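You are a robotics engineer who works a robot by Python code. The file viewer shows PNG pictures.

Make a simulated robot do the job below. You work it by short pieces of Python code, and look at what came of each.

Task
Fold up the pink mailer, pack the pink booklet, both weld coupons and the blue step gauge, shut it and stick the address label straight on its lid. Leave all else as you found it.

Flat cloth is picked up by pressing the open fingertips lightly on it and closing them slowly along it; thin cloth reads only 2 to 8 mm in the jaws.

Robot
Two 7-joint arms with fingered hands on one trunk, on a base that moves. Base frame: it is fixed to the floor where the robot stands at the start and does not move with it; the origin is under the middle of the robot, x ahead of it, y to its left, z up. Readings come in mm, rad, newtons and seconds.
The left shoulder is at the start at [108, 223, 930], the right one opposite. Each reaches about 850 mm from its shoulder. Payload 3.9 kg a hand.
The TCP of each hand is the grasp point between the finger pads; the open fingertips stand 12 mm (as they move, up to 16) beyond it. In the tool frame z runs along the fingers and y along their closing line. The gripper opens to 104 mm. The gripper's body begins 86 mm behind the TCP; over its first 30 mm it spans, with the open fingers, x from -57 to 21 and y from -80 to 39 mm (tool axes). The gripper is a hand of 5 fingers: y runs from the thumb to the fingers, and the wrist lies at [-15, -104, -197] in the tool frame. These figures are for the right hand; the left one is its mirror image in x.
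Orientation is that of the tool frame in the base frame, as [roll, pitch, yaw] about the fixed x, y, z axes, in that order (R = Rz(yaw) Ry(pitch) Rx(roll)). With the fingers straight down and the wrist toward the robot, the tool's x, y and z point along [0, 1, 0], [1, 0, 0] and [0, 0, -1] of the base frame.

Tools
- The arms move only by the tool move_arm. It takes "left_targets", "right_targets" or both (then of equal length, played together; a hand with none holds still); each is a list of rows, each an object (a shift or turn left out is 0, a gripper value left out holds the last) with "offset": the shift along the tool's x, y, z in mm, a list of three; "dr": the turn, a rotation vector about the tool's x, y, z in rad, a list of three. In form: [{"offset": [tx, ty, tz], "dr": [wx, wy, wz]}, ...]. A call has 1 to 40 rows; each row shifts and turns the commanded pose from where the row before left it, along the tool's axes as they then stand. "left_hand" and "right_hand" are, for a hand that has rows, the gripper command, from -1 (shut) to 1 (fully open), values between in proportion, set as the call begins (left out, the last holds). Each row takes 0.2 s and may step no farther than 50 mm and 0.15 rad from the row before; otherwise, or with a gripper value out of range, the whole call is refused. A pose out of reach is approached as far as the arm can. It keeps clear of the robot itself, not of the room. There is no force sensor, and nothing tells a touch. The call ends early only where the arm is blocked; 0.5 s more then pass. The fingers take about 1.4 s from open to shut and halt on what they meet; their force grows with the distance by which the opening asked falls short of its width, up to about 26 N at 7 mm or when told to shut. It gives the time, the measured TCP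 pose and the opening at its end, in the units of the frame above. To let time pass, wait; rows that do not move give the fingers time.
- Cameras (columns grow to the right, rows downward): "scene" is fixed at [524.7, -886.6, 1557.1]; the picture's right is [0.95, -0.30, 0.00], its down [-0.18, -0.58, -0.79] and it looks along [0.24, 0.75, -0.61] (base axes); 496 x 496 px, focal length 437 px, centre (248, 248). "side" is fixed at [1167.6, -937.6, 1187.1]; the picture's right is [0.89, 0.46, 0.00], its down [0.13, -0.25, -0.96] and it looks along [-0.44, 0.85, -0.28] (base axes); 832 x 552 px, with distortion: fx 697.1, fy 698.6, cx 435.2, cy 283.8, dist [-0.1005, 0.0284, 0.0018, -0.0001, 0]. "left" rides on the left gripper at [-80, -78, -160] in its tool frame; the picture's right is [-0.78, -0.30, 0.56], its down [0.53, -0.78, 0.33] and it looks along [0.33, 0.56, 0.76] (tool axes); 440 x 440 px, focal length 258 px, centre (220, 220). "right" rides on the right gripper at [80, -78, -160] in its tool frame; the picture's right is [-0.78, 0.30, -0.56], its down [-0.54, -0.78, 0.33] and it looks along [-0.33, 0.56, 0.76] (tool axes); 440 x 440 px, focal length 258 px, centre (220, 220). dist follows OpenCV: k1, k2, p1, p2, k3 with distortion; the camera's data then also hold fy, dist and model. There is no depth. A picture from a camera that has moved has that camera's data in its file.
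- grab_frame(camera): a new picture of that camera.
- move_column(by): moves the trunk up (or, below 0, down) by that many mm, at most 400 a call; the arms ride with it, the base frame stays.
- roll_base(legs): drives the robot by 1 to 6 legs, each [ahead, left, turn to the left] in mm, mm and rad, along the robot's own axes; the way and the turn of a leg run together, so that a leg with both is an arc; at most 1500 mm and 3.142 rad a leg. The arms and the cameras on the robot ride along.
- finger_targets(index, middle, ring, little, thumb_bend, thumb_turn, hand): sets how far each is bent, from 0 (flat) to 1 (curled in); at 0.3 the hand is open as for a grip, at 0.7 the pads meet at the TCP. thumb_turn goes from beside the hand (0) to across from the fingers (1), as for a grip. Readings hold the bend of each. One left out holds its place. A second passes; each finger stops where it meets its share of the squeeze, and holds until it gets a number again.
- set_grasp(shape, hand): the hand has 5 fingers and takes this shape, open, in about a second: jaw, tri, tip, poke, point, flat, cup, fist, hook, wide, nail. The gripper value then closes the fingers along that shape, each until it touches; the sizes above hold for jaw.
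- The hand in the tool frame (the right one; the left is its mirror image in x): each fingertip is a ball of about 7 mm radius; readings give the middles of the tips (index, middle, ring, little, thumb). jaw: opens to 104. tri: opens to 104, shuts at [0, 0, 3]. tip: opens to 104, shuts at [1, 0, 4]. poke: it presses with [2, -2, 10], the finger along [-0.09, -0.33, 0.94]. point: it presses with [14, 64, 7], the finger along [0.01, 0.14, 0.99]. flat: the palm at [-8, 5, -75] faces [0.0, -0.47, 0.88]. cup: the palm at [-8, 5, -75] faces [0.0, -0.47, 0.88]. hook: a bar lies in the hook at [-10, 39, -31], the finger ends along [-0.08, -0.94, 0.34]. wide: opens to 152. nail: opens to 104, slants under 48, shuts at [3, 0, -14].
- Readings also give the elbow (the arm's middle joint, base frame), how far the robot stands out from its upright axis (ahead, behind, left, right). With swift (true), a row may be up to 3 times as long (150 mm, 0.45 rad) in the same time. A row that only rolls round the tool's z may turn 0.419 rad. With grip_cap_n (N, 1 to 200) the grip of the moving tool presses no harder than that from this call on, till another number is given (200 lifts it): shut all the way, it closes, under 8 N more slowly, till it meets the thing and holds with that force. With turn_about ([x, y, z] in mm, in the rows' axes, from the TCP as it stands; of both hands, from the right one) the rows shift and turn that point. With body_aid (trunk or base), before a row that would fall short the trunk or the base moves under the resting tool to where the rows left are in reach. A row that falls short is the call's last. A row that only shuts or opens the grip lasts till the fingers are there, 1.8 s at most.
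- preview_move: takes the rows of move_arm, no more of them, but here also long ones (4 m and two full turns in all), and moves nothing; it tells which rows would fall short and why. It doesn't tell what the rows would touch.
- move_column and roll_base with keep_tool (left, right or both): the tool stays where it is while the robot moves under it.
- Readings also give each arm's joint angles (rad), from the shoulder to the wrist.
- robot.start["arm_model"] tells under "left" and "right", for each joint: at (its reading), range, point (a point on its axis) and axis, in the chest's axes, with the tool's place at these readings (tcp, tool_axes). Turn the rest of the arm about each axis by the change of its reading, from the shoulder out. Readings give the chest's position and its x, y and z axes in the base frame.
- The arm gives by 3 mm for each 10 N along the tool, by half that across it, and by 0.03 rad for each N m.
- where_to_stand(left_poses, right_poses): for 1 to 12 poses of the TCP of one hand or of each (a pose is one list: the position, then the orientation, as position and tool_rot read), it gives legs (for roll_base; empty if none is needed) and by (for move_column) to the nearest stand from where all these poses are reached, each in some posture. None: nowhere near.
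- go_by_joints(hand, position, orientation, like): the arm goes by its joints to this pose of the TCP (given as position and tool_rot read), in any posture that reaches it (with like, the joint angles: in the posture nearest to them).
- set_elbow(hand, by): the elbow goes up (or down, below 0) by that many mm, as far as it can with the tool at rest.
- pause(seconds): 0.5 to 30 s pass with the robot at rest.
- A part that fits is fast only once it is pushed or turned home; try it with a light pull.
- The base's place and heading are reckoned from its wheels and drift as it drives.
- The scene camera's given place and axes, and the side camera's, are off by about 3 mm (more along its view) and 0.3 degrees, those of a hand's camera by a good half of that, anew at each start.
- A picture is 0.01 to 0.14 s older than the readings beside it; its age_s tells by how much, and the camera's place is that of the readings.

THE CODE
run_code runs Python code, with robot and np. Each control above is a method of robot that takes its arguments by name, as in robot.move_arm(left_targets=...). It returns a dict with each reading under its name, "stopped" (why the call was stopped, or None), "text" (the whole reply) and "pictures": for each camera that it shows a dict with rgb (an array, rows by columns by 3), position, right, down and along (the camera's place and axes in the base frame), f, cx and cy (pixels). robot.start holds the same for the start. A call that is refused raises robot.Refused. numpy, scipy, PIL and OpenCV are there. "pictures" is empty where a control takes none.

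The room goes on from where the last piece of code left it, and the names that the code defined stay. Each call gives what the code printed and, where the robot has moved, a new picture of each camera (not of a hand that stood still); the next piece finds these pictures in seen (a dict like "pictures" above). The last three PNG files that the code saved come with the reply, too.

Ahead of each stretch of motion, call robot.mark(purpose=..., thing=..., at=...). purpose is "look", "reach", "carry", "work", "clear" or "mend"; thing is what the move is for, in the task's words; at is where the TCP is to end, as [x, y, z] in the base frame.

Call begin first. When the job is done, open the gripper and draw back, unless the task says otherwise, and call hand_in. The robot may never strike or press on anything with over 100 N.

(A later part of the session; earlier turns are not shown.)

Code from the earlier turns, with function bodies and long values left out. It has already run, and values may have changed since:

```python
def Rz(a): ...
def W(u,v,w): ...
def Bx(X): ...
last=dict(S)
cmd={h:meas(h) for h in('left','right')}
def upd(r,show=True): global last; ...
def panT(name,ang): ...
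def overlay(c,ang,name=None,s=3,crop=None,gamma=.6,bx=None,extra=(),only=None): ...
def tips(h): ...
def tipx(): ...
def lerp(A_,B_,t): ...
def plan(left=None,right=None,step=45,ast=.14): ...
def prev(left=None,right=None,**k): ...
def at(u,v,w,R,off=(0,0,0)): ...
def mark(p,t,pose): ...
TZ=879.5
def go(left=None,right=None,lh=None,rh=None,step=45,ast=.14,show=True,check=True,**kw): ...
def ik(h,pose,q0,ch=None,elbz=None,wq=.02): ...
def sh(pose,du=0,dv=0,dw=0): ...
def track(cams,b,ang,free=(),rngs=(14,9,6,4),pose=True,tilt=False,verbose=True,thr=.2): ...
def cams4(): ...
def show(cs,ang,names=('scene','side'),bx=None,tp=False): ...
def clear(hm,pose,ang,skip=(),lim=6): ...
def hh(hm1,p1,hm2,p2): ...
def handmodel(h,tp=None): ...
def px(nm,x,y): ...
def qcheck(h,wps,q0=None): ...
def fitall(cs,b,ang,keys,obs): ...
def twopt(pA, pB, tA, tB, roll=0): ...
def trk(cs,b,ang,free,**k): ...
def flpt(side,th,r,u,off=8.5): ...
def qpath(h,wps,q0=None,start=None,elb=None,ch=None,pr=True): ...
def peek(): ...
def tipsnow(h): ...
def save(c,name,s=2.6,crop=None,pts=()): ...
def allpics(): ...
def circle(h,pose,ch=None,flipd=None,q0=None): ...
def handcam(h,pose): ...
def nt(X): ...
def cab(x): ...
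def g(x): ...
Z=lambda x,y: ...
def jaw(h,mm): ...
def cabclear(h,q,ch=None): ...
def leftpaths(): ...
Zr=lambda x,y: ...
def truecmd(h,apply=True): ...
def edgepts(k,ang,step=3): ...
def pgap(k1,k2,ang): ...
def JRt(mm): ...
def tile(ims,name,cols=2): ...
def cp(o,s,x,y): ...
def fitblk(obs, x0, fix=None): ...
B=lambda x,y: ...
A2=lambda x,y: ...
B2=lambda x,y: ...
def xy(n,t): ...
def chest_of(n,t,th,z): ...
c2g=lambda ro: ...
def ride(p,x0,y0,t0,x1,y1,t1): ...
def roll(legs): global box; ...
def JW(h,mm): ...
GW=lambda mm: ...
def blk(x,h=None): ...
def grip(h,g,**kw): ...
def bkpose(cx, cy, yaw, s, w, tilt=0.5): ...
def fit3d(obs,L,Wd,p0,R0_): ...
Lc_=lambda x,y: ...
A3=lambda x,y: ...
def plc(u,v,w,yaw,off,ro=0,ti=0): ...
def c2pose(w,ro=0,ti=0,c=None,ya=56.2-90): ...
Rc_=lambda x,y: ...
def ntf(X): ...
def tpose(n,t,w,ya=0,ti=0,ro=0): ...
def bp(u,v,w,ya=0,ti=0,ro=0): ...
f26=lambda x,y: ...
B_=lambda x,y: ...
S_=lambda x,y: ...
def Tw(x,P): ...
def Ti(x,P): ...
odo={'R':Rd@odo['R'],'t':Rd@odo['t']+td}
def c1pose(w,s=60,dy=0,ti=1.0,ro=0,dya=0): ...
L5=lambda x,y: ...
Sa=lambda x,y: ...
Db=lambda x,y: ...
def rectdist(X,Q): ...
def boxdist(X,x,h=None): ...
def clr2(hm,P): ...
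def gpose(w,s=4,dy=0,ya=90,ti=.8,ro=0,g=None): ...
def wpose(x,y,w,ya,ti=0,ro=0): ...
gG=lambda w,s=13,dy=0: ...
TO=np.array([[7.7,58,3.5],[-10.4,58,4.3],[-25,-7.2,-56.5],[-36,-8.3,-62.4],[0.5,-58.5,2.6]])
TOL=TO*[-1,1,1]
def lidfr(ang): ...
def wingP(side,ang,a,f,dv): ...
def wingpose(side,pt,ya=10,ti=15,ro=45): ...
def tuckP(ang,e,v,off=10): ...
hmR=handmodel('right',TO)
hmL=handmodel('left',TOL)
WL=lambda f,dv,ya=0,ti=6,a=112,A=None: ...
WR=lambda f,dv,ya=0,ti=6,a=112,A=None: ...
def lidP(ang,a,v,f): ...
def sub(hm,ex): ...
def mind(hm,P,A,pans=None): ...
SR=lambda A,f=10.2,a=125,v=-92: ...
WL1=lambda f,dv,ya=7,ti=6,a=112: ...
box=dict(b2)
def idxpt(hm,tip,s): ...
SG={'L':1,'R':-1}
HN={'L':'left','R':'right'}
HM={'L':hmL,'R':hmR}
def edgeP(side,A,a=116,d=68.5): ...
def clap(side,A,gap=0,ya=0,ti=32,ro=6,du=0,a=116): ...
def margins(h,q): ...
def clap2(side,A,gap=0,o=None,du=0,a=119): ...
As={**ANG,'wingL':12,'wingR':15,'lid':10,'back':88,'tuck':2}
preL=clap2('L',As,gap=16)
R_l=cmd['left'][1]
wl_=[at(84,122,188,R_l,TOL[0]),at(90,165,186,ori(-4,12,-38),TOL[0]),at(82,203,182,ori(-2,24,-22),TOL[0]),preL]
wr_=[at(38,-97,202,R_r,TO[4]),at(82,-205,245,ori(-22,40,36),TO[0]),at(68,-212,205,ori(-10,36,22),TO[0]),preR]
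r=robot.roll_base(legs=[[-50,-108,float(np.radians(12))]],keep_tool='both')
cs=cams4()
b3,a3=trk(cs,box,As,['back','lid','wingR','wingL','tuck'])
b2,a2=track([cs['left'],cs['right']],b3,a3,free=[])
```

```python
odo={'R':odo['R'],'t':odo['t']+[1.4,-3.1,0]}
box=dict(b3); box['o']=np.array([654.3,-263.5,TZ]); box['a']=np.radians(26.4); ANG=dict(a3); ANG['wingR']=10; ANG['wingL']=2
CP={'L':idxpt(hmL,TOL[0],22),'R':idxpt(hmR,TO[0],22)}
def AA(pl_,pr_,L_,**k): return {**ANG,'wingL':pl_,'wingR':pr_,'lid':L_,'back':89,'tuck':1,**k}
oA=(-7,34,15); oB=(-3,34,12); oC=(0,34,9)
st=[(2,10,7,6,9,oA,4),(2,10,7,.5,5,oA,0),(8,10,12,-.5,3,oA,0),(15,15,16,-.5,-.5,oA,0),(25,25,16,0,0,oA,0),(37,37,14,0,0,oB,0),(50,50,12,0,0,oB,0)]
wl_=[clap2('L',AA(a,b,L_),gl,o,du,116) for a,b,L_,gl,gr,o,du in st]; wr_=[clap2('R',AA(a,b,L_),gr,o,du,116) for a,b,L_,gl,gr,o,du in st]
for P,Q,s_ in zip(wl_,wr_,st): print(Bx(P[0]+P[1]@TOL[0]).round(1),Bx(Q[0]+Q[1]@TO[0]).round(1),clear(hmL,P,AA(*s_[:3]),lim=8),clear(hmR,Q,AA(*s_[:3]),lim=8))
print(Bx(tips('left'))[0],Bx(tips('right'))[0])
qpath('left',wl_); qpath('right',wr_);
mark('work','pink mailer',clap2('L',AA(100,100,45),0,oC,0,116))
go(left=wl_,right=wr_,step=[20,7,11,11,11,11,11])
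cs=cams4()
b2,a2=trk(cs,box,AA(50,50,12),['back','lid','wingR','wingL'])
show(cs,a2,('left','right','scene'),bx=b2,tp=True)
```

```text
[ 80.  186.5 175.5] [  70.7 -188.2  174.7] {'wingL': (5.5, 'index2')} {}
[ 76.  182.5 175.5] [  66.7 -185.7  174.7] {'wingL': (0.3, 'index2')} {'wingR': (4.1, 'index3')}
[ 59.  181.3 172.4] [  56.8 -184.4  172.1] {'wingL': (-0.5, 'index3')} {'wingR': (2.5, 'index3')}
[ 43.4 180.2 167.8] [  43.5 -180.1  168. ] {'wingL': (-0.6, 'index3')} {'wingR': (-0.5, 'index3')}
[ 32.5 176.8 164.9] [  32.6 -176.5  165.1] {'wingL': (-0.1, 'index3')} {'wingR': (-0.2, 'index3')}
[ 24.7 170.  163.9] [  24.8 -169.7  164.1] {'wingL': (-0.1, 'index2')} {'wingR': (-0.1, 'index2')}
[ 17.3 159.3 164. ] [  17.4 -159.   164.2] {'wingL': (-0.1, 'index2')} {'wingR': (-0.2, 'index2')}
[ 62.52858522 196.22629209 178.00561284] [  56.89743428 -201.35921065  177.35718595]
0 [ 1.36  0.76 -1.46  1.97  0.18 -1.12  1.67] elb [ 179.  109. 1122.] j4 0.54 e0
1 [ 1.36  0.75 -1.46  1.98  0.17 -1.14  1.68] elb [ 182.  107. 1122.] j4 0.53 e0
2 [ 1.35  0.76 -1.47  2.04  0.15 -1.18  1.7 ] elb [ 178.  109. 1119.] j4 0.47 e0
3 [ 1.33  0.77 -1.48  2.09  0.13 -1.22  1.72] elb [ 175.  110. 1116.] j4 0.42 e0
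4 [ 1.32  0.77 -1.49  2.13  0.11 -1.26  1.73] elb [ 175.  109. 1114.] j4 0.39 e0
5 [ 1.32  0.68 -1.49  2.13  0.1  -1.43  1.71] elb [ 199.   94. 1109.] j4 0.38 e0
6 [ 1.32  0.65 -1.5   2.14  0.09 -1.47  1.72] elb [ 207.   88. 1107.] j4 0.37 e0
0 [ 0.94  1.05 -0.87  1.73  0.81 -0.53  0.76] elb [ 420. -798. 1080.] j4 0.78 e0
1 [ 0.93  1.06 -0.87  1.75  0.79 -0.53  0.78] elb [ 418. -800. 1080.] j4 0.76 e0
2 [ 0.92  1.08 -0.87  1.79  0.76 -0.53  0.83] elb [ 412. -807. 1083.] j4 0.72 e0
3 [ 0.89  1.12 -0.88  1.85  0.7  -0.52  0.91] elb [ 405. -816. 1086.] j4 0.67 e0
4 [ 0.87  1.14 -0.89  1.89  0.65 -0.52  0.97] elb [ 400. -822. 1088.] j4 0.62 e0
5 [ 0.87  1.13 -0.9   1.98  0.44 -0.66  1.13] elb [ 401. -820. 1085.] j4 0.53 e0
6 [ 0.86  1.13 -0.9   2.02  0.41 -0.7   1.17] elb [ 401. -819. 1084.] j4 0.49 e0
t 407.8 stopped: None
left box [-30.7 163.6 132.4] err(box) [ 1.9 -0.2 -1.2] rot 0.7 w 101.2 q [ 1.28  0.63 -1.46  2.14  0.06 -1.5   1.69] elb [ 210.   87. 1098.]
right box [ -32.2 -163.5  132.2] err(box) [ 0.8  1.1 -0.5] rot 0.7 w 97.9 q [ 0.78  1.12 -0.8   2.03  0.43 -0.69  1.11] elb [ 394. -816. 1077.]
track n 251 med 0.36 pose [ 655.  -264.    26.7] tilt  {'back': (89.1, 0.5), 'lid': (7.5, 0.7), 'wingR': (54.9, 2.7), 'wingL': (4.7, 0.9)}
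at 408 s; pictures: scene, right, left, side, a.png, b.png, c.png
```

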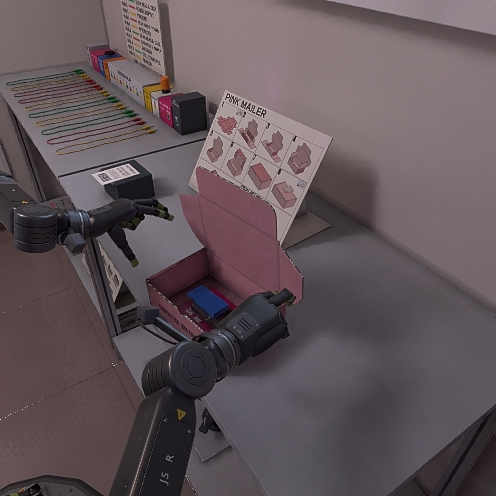

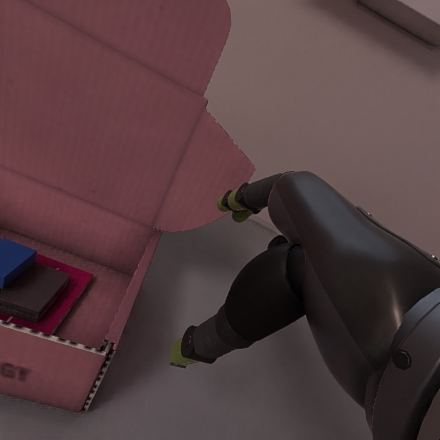

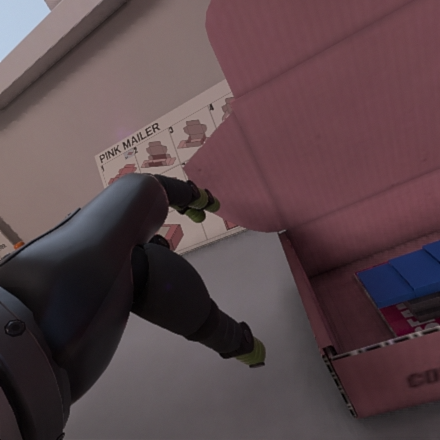

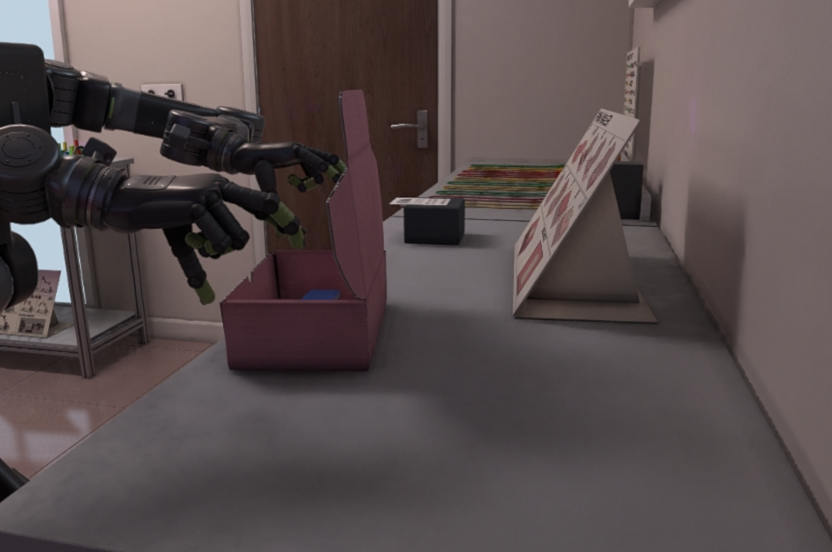

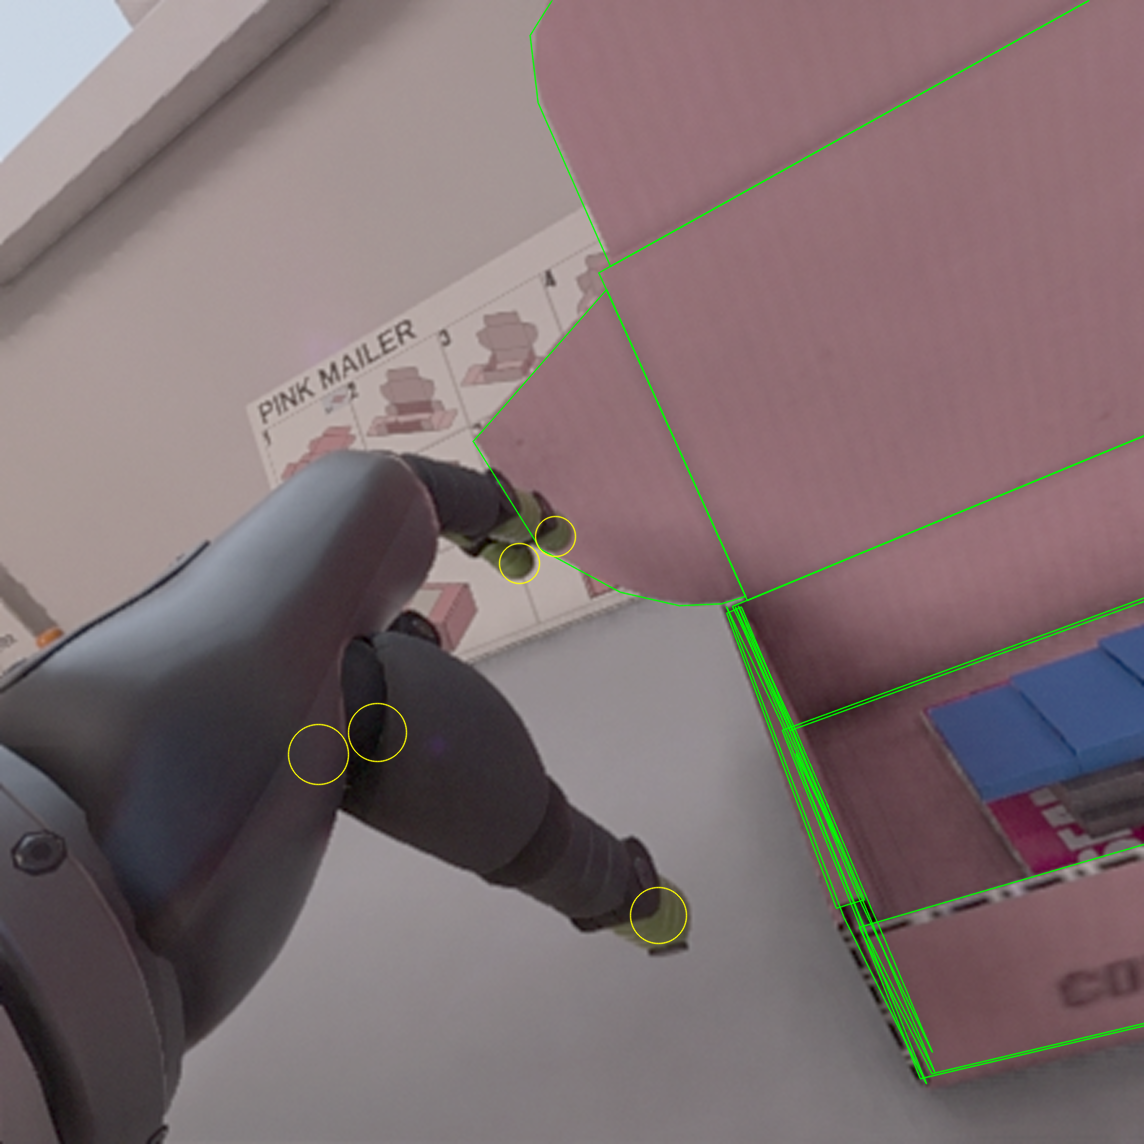

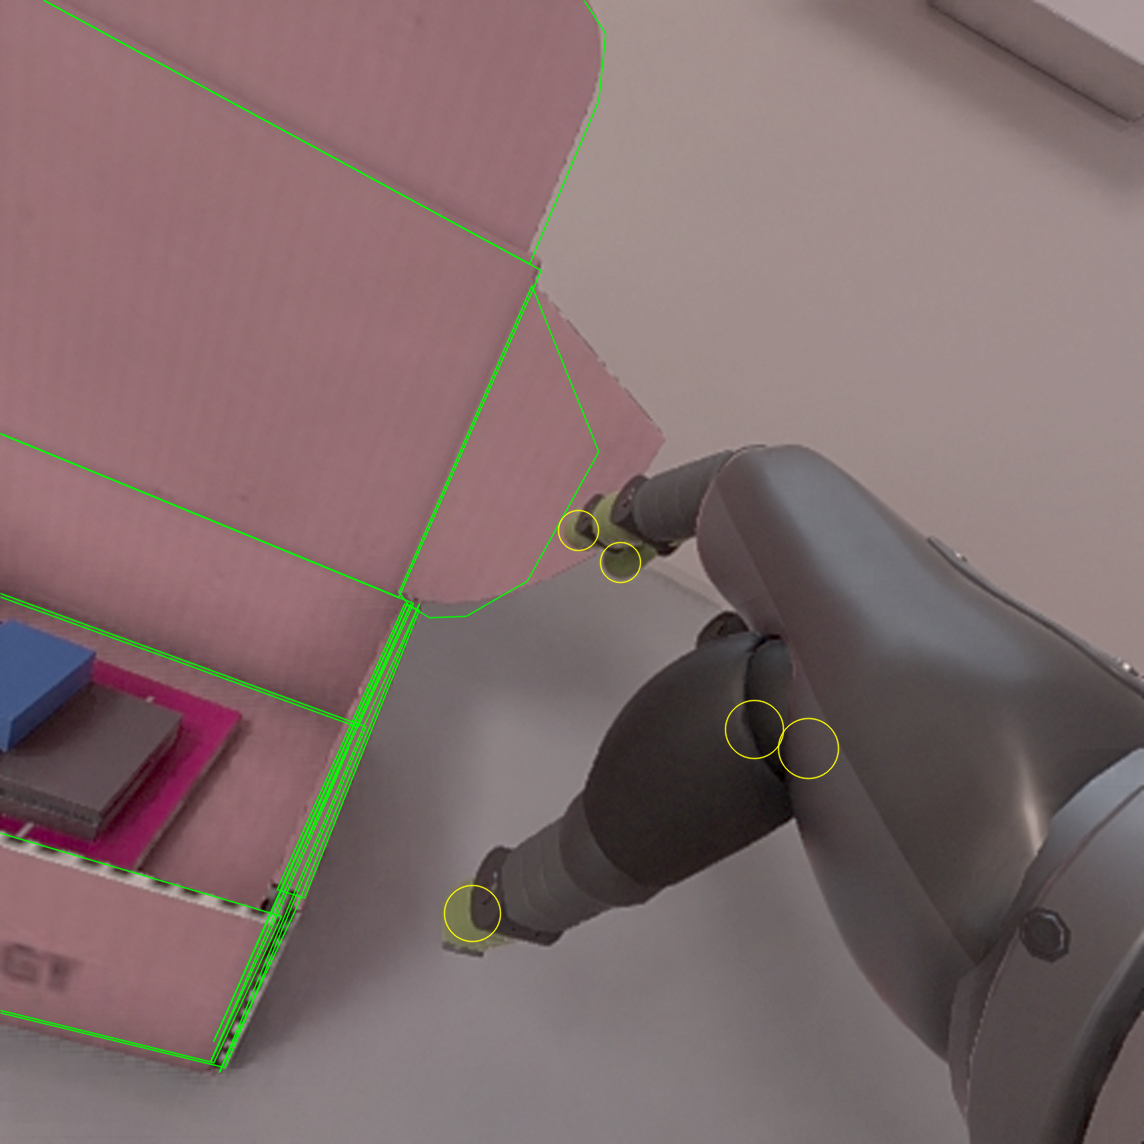

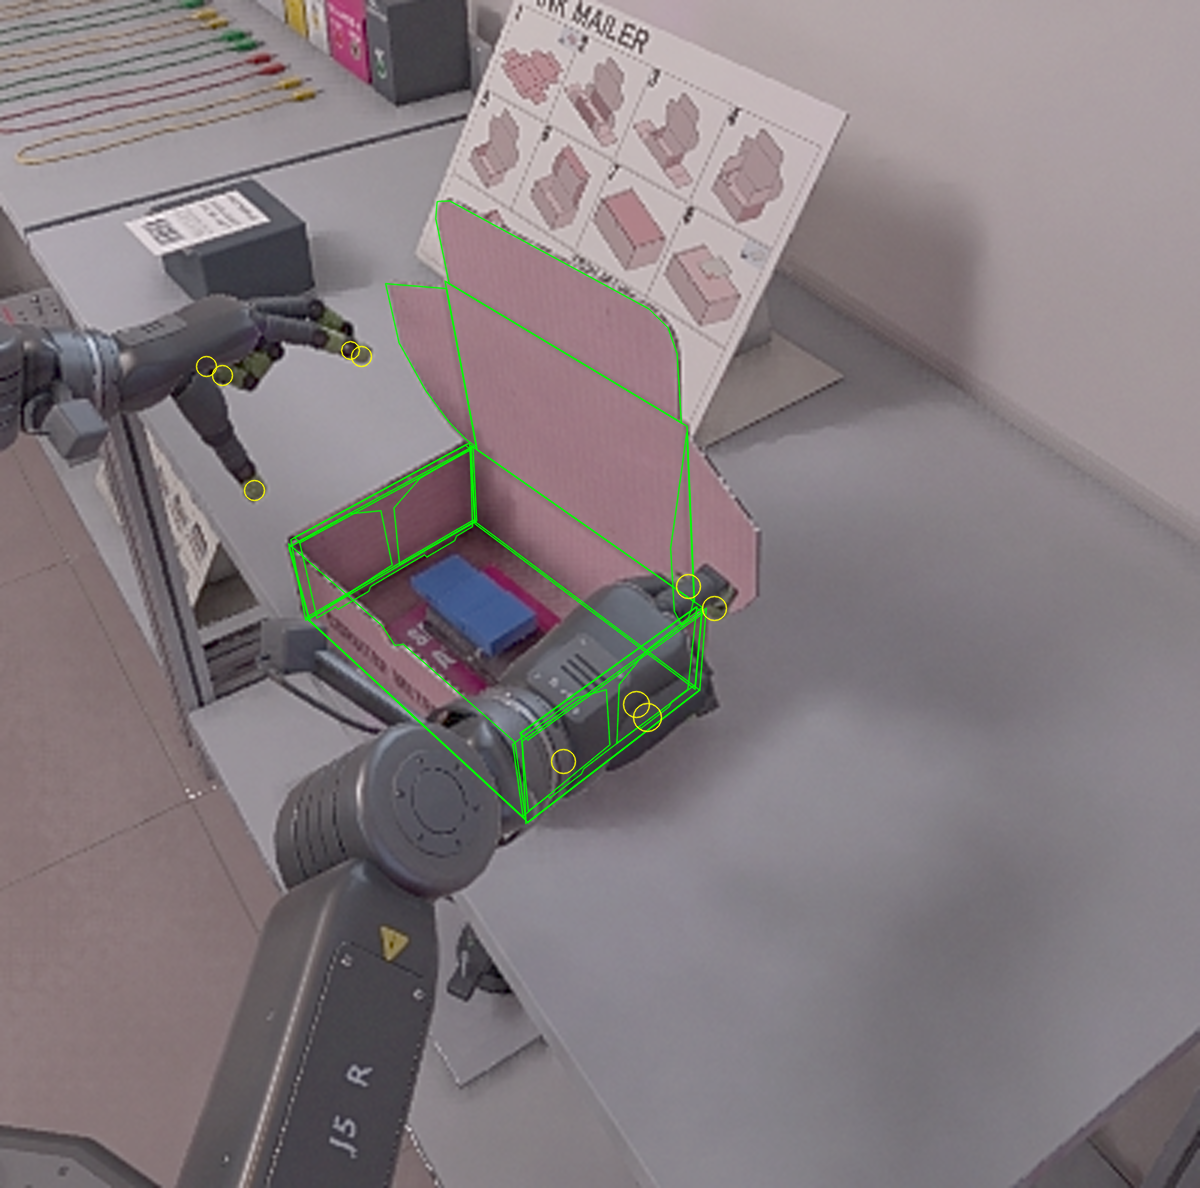

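```python
box['o']=np.array([654.8,-263.8,TZ]); box['a']=np.radians(26.6); ANG=AA(4,10,7.4)
def hook(side,ph,L_,r,gap=0,o=(0,6,45),a=100,back=89):
    A=AA(ph,ph,L_,back=back); p=np.radians(ph); off=7.5+gap
    return wingpose(side,wingP(side,A,a,r*np.sin(p)-off*np.cos(p),r*np.cos(p)+off*np.sin(p)),*o)
def tipB(side,P): return Bx(P[0]+P[1]@(TOL if side=='L' else TO)[0])
o0=(-3,4,45)
ap={s:[wingpose(s,np.array([32,SG[s]*192,170.]),-1,24,22),wingpose(s,np.array([66,SG[s]*200,178.]),-2,12,38),hook(s,ph0,7.4,78,8,o0),hook(s,ph0,7.4,60,5,o0)] for s,ph0 in(('L',4),('R',10))}
stL=[(8,12,58,0,o0),(14,16,56,0,o0),(24,16,54,0,(-1,4,45)),(35,15,52.5,0,(1,5,45)),(46,13,51,0,(3,6,45)),(55,12,50,0,(5,6,45))]
stR=[(10,12,60,3,o0),(10,16,60,1,o0),(15,16,58,0,(-1,4,45)),(25,15,55,0,(1,5,45)),(40,13,52,0,(3,6,45)),(55,12,50,0,(5,6,45))]
wl_=ap['L']+[hook('L',*s_) for s_ in stL]; wr_=ap['R']+[hook('R',*s_) for s_ in stR]
pl=plan(left=ap['L'],right=ap['R'],step=10)
print([mind(hmL,P,ANG)[0] for P in pl['left']]); print([mind(hmR,P,ANG)[0] for P in pl['right']])
for P,Q,s1,s2 in zip(wl_[4:],wr_[4:],stL,stR):
    A=AA(s1[0],s2[0],s1[1]); print(tipB('L',P).round(0),tipB('R',Q).round(0),mind(hmL,P,A),mind(hmR,Q,A),mind(sub(hmL,['index']),P,A),mind(sub(hmR,['index']),Q,A))
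qpath('left',wl_); qpath('right',wr_);
```

```text
[34.6, 30.7, 27.5, 26.4, 19.8, 15.0, 12.9, 14.2, 10.8, 10.2, 5.8, 4.3]
[29.3, 24.1, 20.9, 20.5, 15.1, 12.4, 13.2, 17.0, 13.3, 10.2, 5.8, 4.3]
[ 59. 168. 176.] [  60. -171.  176.] (-0.7, 'wingL', 'index3') (2.3, 'wingR', 'index3') (-0.3, 'wingL', 'middle3') (3.3, 'wingR', 'middle3')
[ 47. 166. 173.] [  51. -171.  174.] (-0.7, 'wingL', 'index3') (0.3, 'wingR', 'index3') (-0.3, 'wingL', 'middle3') (0.9, 'wingR', 'middle3')
[ 38. 162. 171.] [  45. -168.  173.] (-0.7, 'wingL', 'index3') (-0.7, 'wingR', 'index3') (1.5, 'wingL', 'middle3') (-0.3, 'wingR', 'middle3')
[ 31. 157. 169.] [  39. -163.  171.] (-0.7, 'wingL', 'index3') (-0.7, 'wingR', 'index3') (3.8, 'wingL', 'middle3') (0.9, 'wingR', 'middle3')
[ 27. 151. 169.] [  31. -155.  170.] (-0.7, 'wingL', 'index3') (-0.7, 'wingR', 'index3') (6.1, 'wingL', 'middle3') (4.4, 'wingR', 'middle3')
[ 24. 145. 169.] [  24. -145.  169.] (-0.7, 'wingL', 'index3') (-0.7, 'wingR', 'index3') (7.6, 'wingL', 'middle3') (7.4, 'wingR', 'middle3')
0 [ 1.35  0.8  -1.39  2.13  0.37 -1.28  1.74] elb [ 170.  115. 1125.] j4 0.38 e0
1 [ 1.39  0.91 -1.34  1.93  0.81 -0.85  1.61] elb [ 138.  131. 1142.] j4 0.59 e0
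2 [ 1.41  0.9  -1.33  1.76  1.19 -0.7   1.33] elb [ 143.  130. 1145.] j4 0.75 e0
3 [ 1.41  0.86 -1.33  1.77  1.13 -0.72  1.39] elb [ 155.  125. 1143.] j4 0.74 e0
4 [ 1.4   0.88 -1.34  1.84  1.08 -0.73  1.45] elb [ 148.  128. 1142.] j4 0.67 e0
5 [ 1.39  0.89 -1.34  1.89  1.03 -0.74  1.51] elb [ 143.  130. 1141.] j4 0.62 e0
6 [ 1.39  0.89 -1.35  1.94  0.94 -0.78  1.62] elb [ 144.  129. 1140.] j4 0.57 e0
7 [ 1.38  0.87 -1.35  1.99  0.81 -0.84  1.76] elb [ 149.  127. 1137.] j4 0.52 e0
8 [ 1.37  0.84 -1.36  2.03  0.71 -0.91  1.87] elb [ 157.  123. 1134.] j4 0.48 e0
9 [ 1.37  0.81 -1.37  2.05  0.66 -0.97  1.95] elb [ 166.  118. 1133.] j4 0.46 e0
0 [ 0.87  1.11 -0.74  1.85  0.97 -0.73  0.81] elb [ 406. -815. 1086.] j4 0.67 e0
1 [ 1.02  0.96 -0.71  1.45  1.56 -0.91  0.38] elb [ 441. -774. 1085.] j4 1.07 e0
2 [ 1.1   0.87 -0.7   1.23  1.74 -1.1   0.24] elb [ 460. -746. 1089.] j6 0.91 e0
3 [ 1.1   0.86 -0.71  1.28  1.71 -1.07  0.29] elb [ 460. -744. 1086.] j6 0.93 e0
4 [ 1.07  0.89 -0.71  1.33  1.72 -1.06  0.31] elb [ 454. -754. 1085.] j6 0.95 e0
5 [ 1.05  0.92 -0.71  1.37  1.73 -1.04  0.33] elb [ 448. -762. 1085.] j6 0.96 e0
6 [ 1.02  0.95 -0.71  1.45  1.7  -1.    0.4 ] elb [ 442. -771. 1084.] j6 1.01 e0
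7 [ 0.99  0.99 -0.72  1.54  1.64 -0.92  0.51] elb [ 433. -783. 1083.] j4 0.97 e0
8 [ 0.95  1.02 -0.73  1.65  1.55 -0.86  0.64] elb [ 425. -793. 1083.] j4 0.87 e0
9 [ 0.93  1.04 -0.73  1.73  1.46 -0.83  0.77] elb [ 421. -797. 1083.] j4 0.78 e0
at 408 s; pictures: none, as the robot has not moved
```

```python
mark('mend','pink mailer',wl_[-1])
go(left=wl_[:8],right=wr_[:8],step=[40,40,25,12,9,9,9,9])
cs=cams4()
b2,a2=trk(cs,box,AA(33,24,16),['back','lid','wingR','wingL'])
show(cs,a2,('left','right','side'),bx=b2,tp=True)
print(Bx(tips('left'))[:2].round(1),Bx(tips('right'))[:2].round(1))
```

```text
t 411.7 stopped: None
left box [-25.4 160.9 162.6] err(box) [ 1.3 -0.2  0.1] rot 0.8 w 101.6 q [ 1.28  0.85 -1.22  2.01  0.79 -0.92  1.72] elb [ 152.  121. 1114.]
right box [ -19.9 -166.6  163.2] err(box) [0.3 0.8 0.2] rot 0.7 w 97.9 q [ 1.09  1.05 -0.87  1.55  1.74 -0.85  0.48] elb [ 436. -791. 1104.]
track n 293 med 0.35 pose [ 648.7 -268.7   29.3] tilt  {'back': (89.2, 0.5), 'lid': (20.6, 0.7), 'wingR': (16.1, 1.4), 'wingL': (18.0, 0.9)}
[[ 23.6 155.4 167.3]
 [ 33.5 168.7 158. ]] [[  39.2 -161.7  170.7]
 [  38.7 -174.4  158.1]]
at 412 s; pictures: scene, right, left, side, a.png, b.png, c.png
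```

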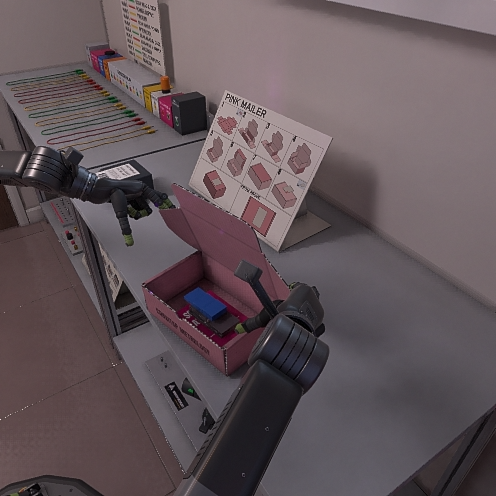

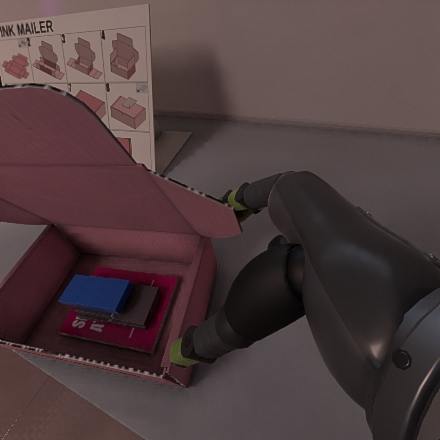

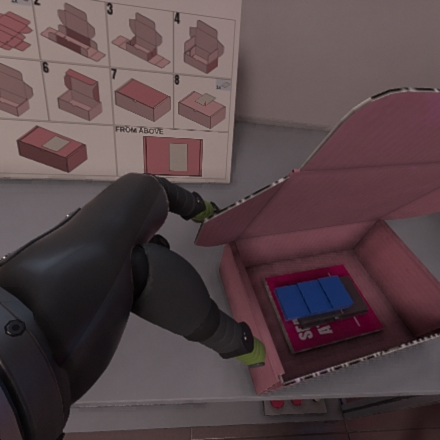

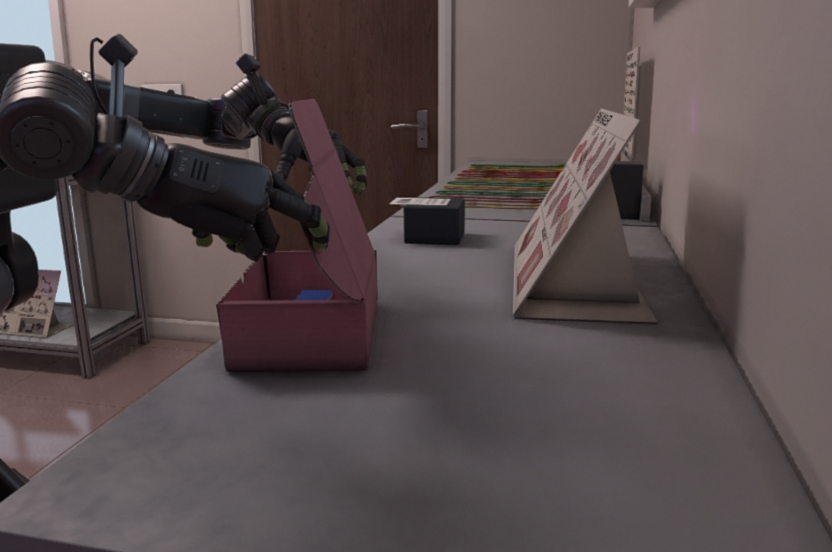

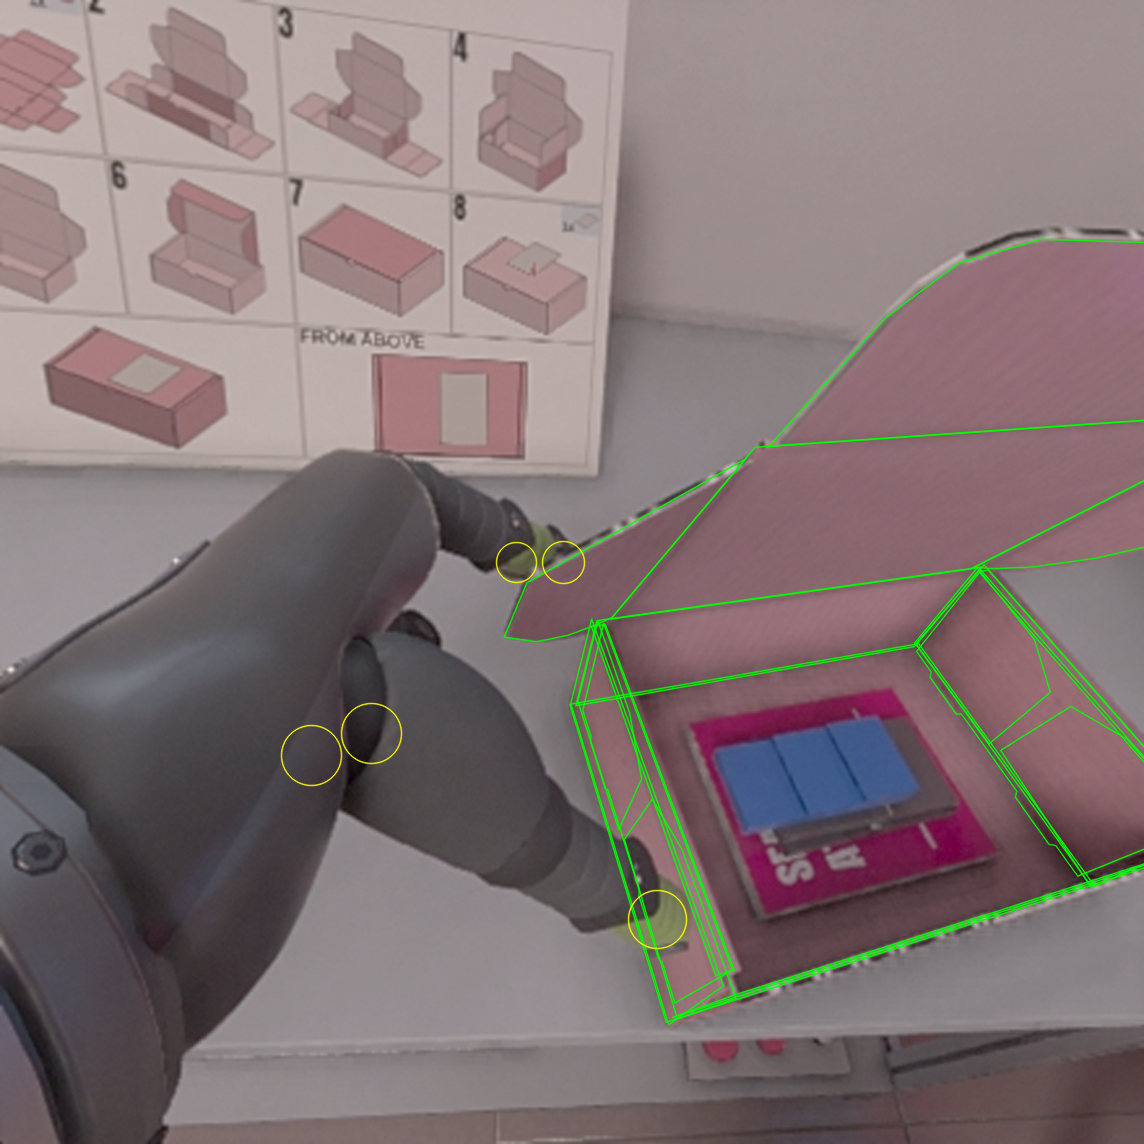

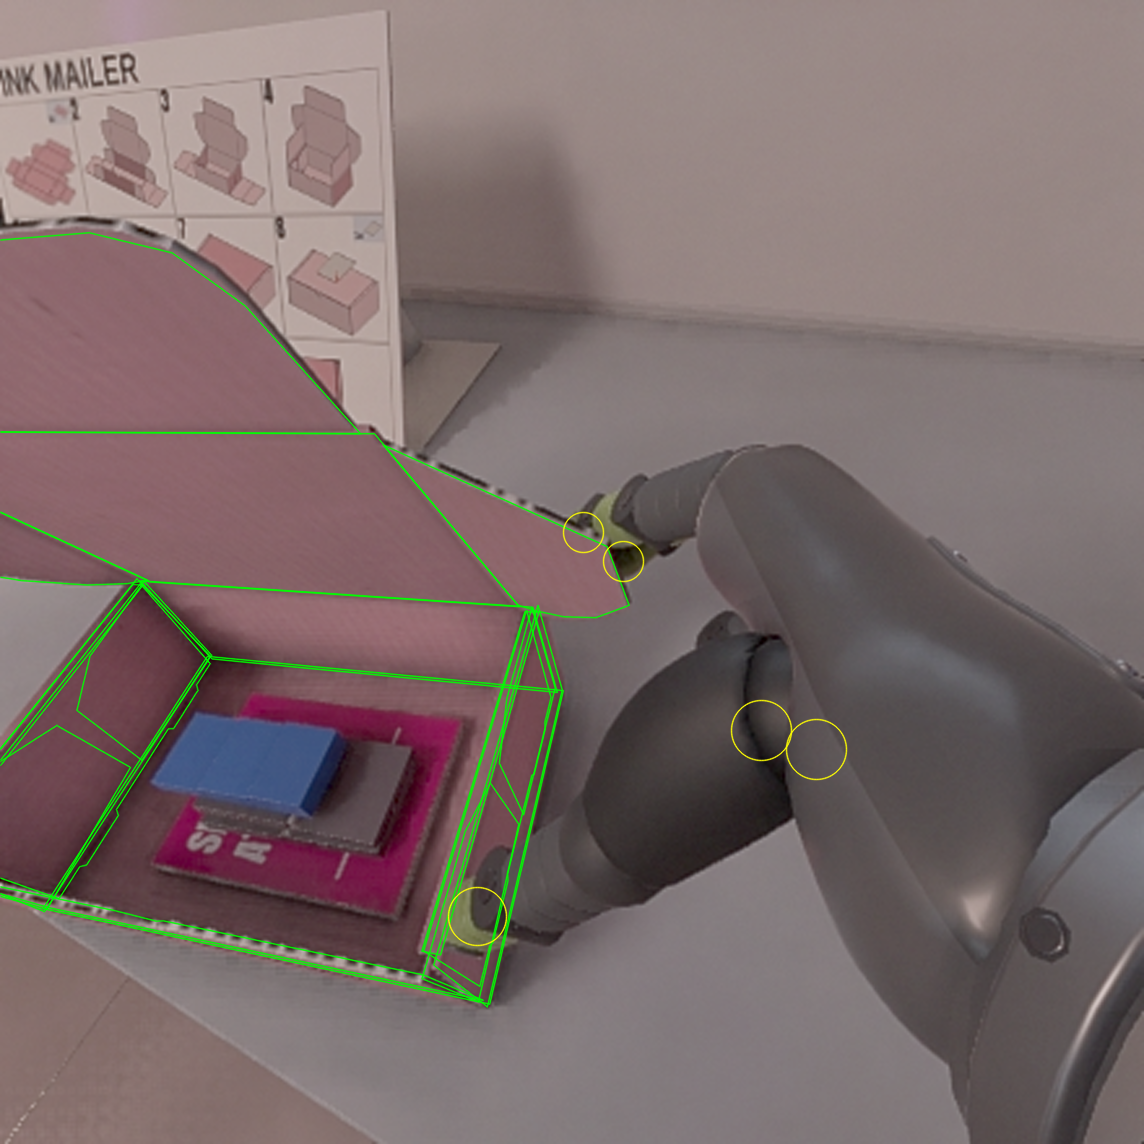

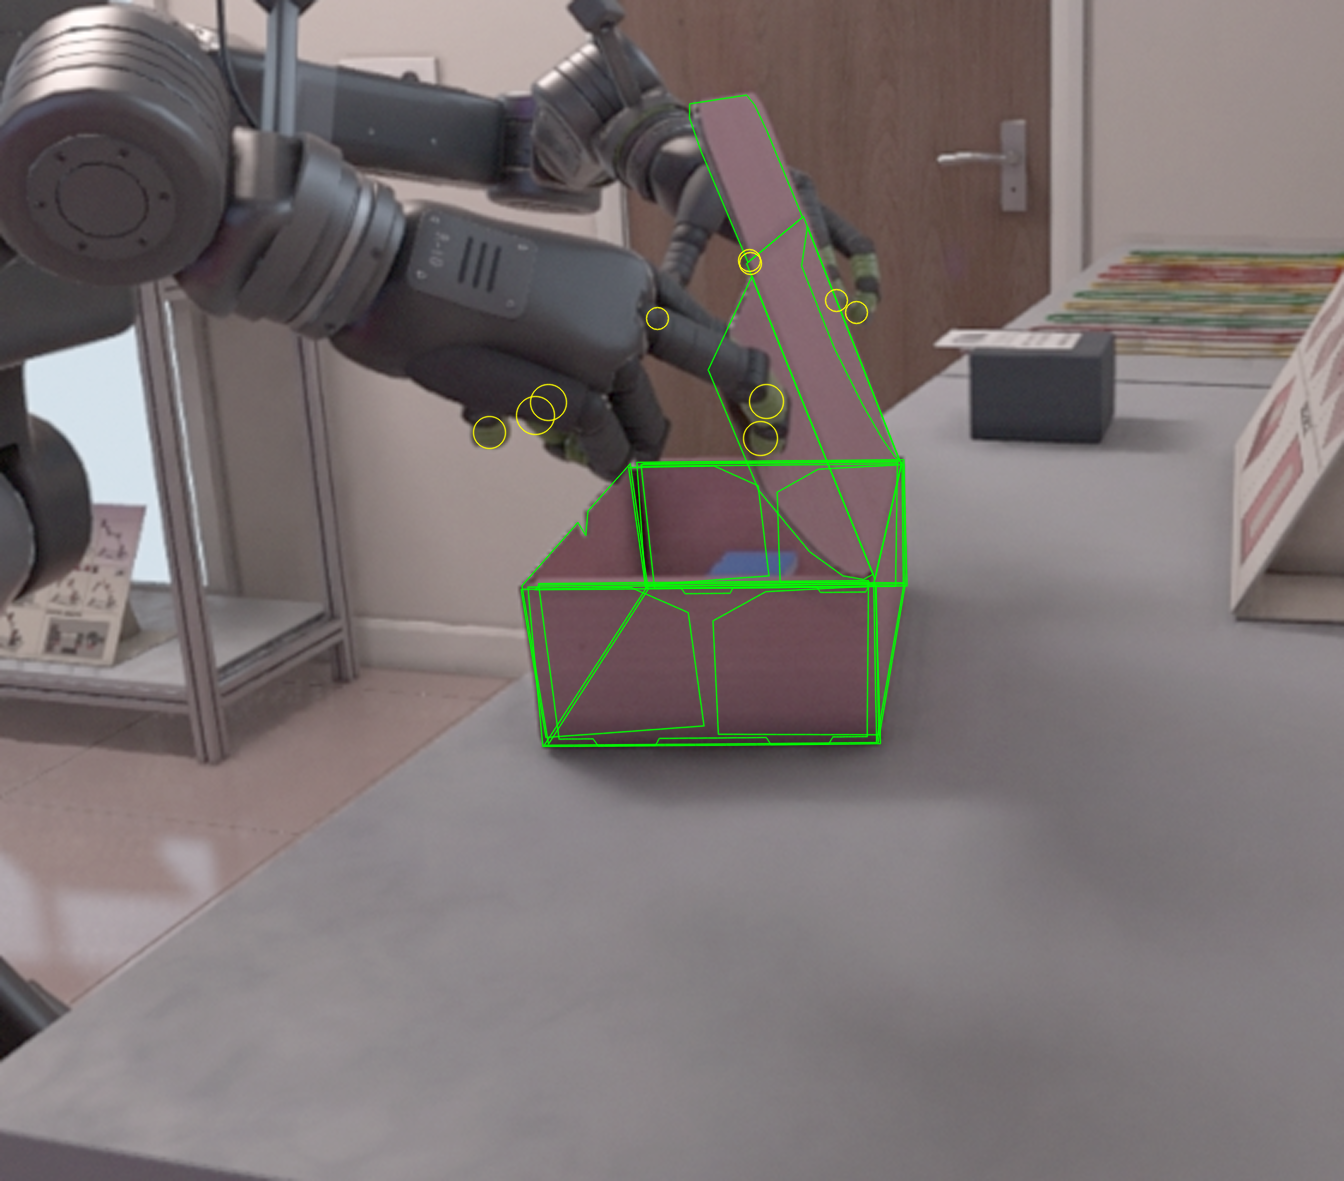

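```python
box=dict(b2); ANG=dict(a2); print([ntf(W(u,v,0)) for u in(-78,) for v in(-120,120)])
TC=np.array([[8,8,4],[-8.5,8,4],[-24,-5,-64],[-36.5,-6,-70],[0,-9,3.]]); TCL=TC*[-1,1,1]
HC={'L':handmodel('left',TCL),'R':handmodel('right',TC)}
def frame(y,z,p,off=(0,0,3.5)):
    B=Rz(box['a']); R=B@np.column_stack([np.cross(y,z),y,z]); return W(*p)-R@np.array(off),R
def wpin(side,A,r=50,a=100,gam=50,lead=0,dn=0):
    s=SG[side]; R,t=panT('wing'+side,A); p=R@np.array([154.5+a,s*(110+r),1.-dn])+t
    R2,_=panT('wing'+side,{**A,'wing'+side:A['wing'+side]+lead}); g=np.radians(gam)
    return frame(-R2[:,2],-(np.sin(g)*s*R2[:,1]+np.cos(g)*R2[:,0]),p)
def tpin(side,A,e=45,v=78,gam=50,lead=0,dn=0):
    s=SG[side]; R,t=panT('tuck',A); p=R@np.array([307+e,s*v,1.-dn])+t
    R2,_=panT('tuck',{**A,'tuck':A['tuck']+lead}); g=np.radians(gam)
    return frame(-R2[:,2],-(np.sin(g)*s*R2[:,1]+np.cos(g)*R2[:,0]),p)
ex=['index3','middle3','thumb3']
print('tuck')
for gam in(45,60):
    q=last['left_joint angles']
    for tau,ld in((0,0),(20,10),(50,10),(80,5),(95,0)):
        A=AA(7,12,10,tuck=tau); P=tpin('L',A,gam=gam,lead=ld); q,e,el=ik('left',P,q)
        print(gam,tau,Bx(P[0]).round(0),mind(sub(HC['L'],ex),P,A),'open',mind(hmL,P,A),margins('left',q),'e%.0f'%e,ntf(el),el[2].round())
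print('wings')
for gam in(50,70):
  for s in 'LR':
    q=last[HN[s]+'_joint angles']
    for ph,ld in((10,0),(30,5),(50,0),(70,-8)):
        A=AA(ph,ph,10,tuck=62); P=wpin(s,A,gam=gam,lead=ld); q,e,el=ik(HN[s],P,q)
        print(gam,s,ph,Bx(P[0]).round(0),mind(sub(HC[s],ex),P,A),'open',mind(HM[s],P,A),margins(HN[s],q),'e%.0f'%e,ntf(el),el[2].round())
  print('hh',hh(hmL,wpin('L',A,gam=gam,lead=-8),hmR,wpin('R',A,gam=gam,lead=-8)))
```

```text
[array([ 501.5, -571.6]), array([ 446.2, -338. ])]
tuck
45 0 [ 48.  80. 276.] (8.4, 'tuck', 'thumb2') open (8.6, 'tuck', 'ring2') j4 0.86 e0 [255.9  -1.5] 1157.0
45 20 [ 32.  80. 270.] (9.1, 'tuck', 'ring1') open (8.6, 'tuck', 'ring2') j4 0.61 e0 [234.5  20.4] 1117.0
45 50 [ 14.  80. 253.] (9.1, 'tuck', 'ring1') open (8.6, 'tuck', 'ring2') j4 0.61 e0 [216.8  23.1] 1072.0
45 80 [  8.  80. 229.] (9.4, 'tuck', 'ring1') open (8.6, 'tuck', 'ring2') j7 0.47 e0 [213.8   6.7] 1041.0
45 95 [  9.  80. 217.] (8.4, 'tuck', 'thumb2') open (8.6, 'tuck', 'ring2') j7 0.36 e0 [218.1  -7.1] 1031.0
60 0 [ 48.  81. 275.] (8.4, 'tuck', 'thumb2') open (9.2, 'tuck', 'ring2') j4 0.82 e0 [236.8  22.5] 1136.0
60 20 [ 32.  81. 269.] (9.8, 'tuck', 'index2') open (9.3, 'tuck', 'ring2') j4 0.68 e0 [217.3  36.7] 1103.0
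60 50 [ 15.  81. 252.] (9.8, 'tuck', 'index2') open (9.3, 'tuck', 'ring2') j7 0.24 e0 [207.   33.4] 1070.0
60 80 [  8.  81. 229.] (9.5, 'tuck', 'thumb2') open (9.3, 'tuck', 'ring2') j7 0.00 e0 [231.9  15.2] 1095.0
60 95 [ 10.  81. 217.] (8.4, 'tuck', 'thumb2') open (9.2, 'tuck', 'ring2') j7 0.00 e0 [247.2  -3.2] 1103.0
wings
50 L 10 [ 54. 162. 178.] (8.4, 'wingL', 'thumb2') open (18.4, 'wingL', 'ring2') j4 0.67 e0 [193.2  62.5] 1107.0
50 L 30 [ 37. 155. 175.] (9.7, 'wingL', 'thumb2') open (18.1, 'wingL', 'ring2') j4 0.52 e0 [225.  22.] 1090.0
50 L 50 [ 23. 144. 173.] (8.4, 'wingL', 'thumb2') open (18.4, 'wingL', 'ring2') j6 0.27 e0 [254.6 -29. ] 1080.0
50 L 70 [ 14. 128. 171.] (6.1, 'wingL', 'thumb2') open (18.8, 'wingL', 'ring2') j6 0.03 e0 [275.3 -81.4] 1077.0
50 R 10 [  54. -162.  178.] (8.4, 'wingR', 'thumb2') open (18.4, 'wingR', 'ring2') j5 1.06 e0 [ 243.5 -837.4] 1092.0
50 R 30 [  37. -155.  175.] (9.7, 'wingR', 'thumb2') open (18.1, 'wingR', 'ring2') j4 0.80 e0 [ 207.1 -867.9] 1086.0
50 R 50 [  23. -144.  173.] (8.4, 'wingR', 'thumb2') open (18.4, 'wingR', 'ring2') j4 0.61 e0 [ 210.4 -861.7] 1077.0
50 R 70 [  14. -128.  171.] (6.1, 'wingR', 'thumb2') open (18.8, 'wingR', 'ring2') j4 0.52 e0 [ 229.7 -838.1] 1064.0
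hh (124, 'wrist', 'wrist')
70 L 10 [ 54. 162. 176.] (8.5, 'wingL', 'thumb2') open (17.4, 'wingL', 'ring2') j7 0.60 e0 [169.2  76.6] 1089.0
70 L 30 [ 36. 156. 174.] (10.1, 'wingL', 'thumb2') open (17.0, 'wingL', 'ring2') j7 0.25 e0 [196.3  41.6] 1064.0
70 L 50 [ 23. 144. 172.] (8.5, 'wingL', 'thumb2') open (17.4, 'wingL', 'ring2') j7 0.19 e0 [228.8 -11.1] 1045.0
70 L 70 [ 14. 129. 170.] (6.1, 'wingL', 'thumb2') open (18.2, 'wingL', 'ring2') j7 0.15 e0 [253.1 -68.1] 1036.0
70 R 10 [  54. -162.  176.] (8.5, 'wingR', 'thumb2') open (17.4, 'wingR', 'ring2') j5 0.45 e0 [ 241.6 -832.1] 1076.0
70 R 30 [  36. -156.  174.] (10.1, 'wingR', 'thumb2') open (17.0, 'wingR', 'ring2') j5 0.00 e0 [ 197.9 -884.8] 1121.0
70 R 50 [  23. -144.  172.] (8.5, 'wingR', 'thumb2') open (17.4, 'wingR', 'ring2') j5 0.00 e0 [ 205.5 -883. ] 1141.0
70 R 70 [  14. -129.  170.] (6.1, 'wingR', 'thumb2') open (18.2, 'wingR', 'ring2') j5 0.00 e8 [ 219.4 -864.5] 1106.0
hh (134, 'thumb3', 'thumb3')
at 412 s; pictures: none, as the robot has not moved
```

```python
Ar=AA(7,11,10,tuck=1)
pT=tpin('L',Ar,gam=45); pR=wpin('R',Ar,gam=48)
print(Bx(cmd['left'][0]).round(0),Bx(cmd['right'][0]).round(0))
wl_=[(W(22,172,182),lerp(cmd['left'],pT,.3)[1]),(W(45,162,238),lerp(cmd['left'],pT,.8)[1]),sh(pT,0,36,-3),pT]
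wr_=[sh(lerp(cmd['right'],pR,.6),0,-6,2),pR]
T50=np.array([[8.5,31,4],[-9,31,4.3],[-25,-7,-56],[-36,-8,-62],[0,-32,2.6]]); H50={'R':handmodel('right',T50),'L':handmodel('left',T50*[-1,1,1])}
pl=plan(left=wl_,right=wr_,step=14)
for P,Q in zip(pl['left'],pl['right']): print(mind(hmL,P,Ar),mind(H50['L'],P,Ar),mind(hmR,Q,Ar),mind(H50['R'],Q,Ar))
prev(left=wl_,right=wr_);
```

```text
[-11. 164. 162.] [ -20. -165.  163.]
(-9.3, 'wingL', 'index2') (2.1, 'wingL', 'index2') (-8.3, 'wingR', 'index2') (6.9, 'wingR', 'index2')
(-1.7, 'wingL', 'index3') (-4.9, 'wingL', 'index2') (-0.9, 'wingR', 'middle3') (-3.1, 'wingR', 'index2')
(7.5, 'wingL', 'index3') (-7.6, 'wingL', 'index2') (10.4, 'wingR', 'middle3') (-6.9, 'wingR', 'index3')
(16.7, 'wingL', 'index3') (-6.7, 'wingL', 'middle3') (21.6, 'wingR', 'index2') (-5.1, 'wingR', 'middle3')
(22.7, 'wingL', 'index3') (-4.2, 'wingL', 'index3') (25.2, 'wingR', 'ring1') (0.5, 'wingR', 'middle3')
(24.0, 'wingL', 'ring1') (2.6, 'wingL', 'middle3') (22.6, 'wingR', 'ring1') (6.1, 'wingR', 'middle3')
(28.0, 'wingL', 'ring1') (9.7, 'wingL', 'middle3') (21.0, 'wingR', 'ring1') (11.6, 'wingR', 'middle3')
(35.1, 'wingL', 'ring1') (19.4, 'wingL', 'middle3') (19.5, 'wingR', 'ring2') (17.2, 'wingR', 'middle3')
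(44.2, 'wingL', 'ring1') (29.7, 'wingL', 'middle3') (18.2, 'wingR', 'ring2') (17.9, 'wingR', 'ring2')
(47.0, 'wingL', 'ring1') (32.2, 'wingL', 'middle3') (18.2, 'wingR', 'ring2') (17.9, 'wingR', 'ring2')
(50.3, 'wingL', 'ring1') (31.1, 'tuck', 'index3') (18.2, 'wingR', 'ring2') (17.9, 'wingR', 'ring2')
(50.1, 'tuck', 'index3') (26.0, 'tuck', 'index3') (18.2, 'wingR', 'ring2') (17.9, 'wingR', 'ring2')
(49.0, 'tuck', 'index3') (22.9, 'tuck', 'index3') (18.2, 'wingR', 'ring2') (17.9, 'wingR', 'ring2')
(43.5, 'tuck', 'ring2') (22.3, 'tuck', 'index3') (18.2, 'wingR', 'ring2') (17.9, 'wingR', 'ring2')
(31.7, 'tuck', 'ring2') (22.3, 'tuck', 'thumb3') (18.2, 'wingR', 'ring2') (17.9, 'wingR', 'ring2')
(20.2, 'tuck', 'ring2') (20.0, 'tuck', 'ring2') (18.2, 'wingR', 'ring2') (17.9, 'wingR', 'ring2')
(8.6, 'tuck', 'ring2') (8.4, 'tuck', 'ring2') (18.2, 'wingR', 'ring2') (17.9, 'wingR', 'ring2')
7 rows: every row is in reach
left fingertips at the last pose, as now bent (base frame): [[696.0, -161.0, 1164.0], [702.0, -143.0, 1156.0], [614.0, -132.0, 1174.0], [607.0, -120.0, 1171.0], [602.0, -205.0, 1143.0]]
right fingertips at the last pose, as now bent (base frame): [[826.0, -357.0, 1071.0], [831.0, -367.0, 1057.0], [783.0, -441.0, 1073.0], [787.0, -453.0, 1069.0], [718.0, -400.0, 1047.0]]
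at 412 s; pictures: scene, side
```

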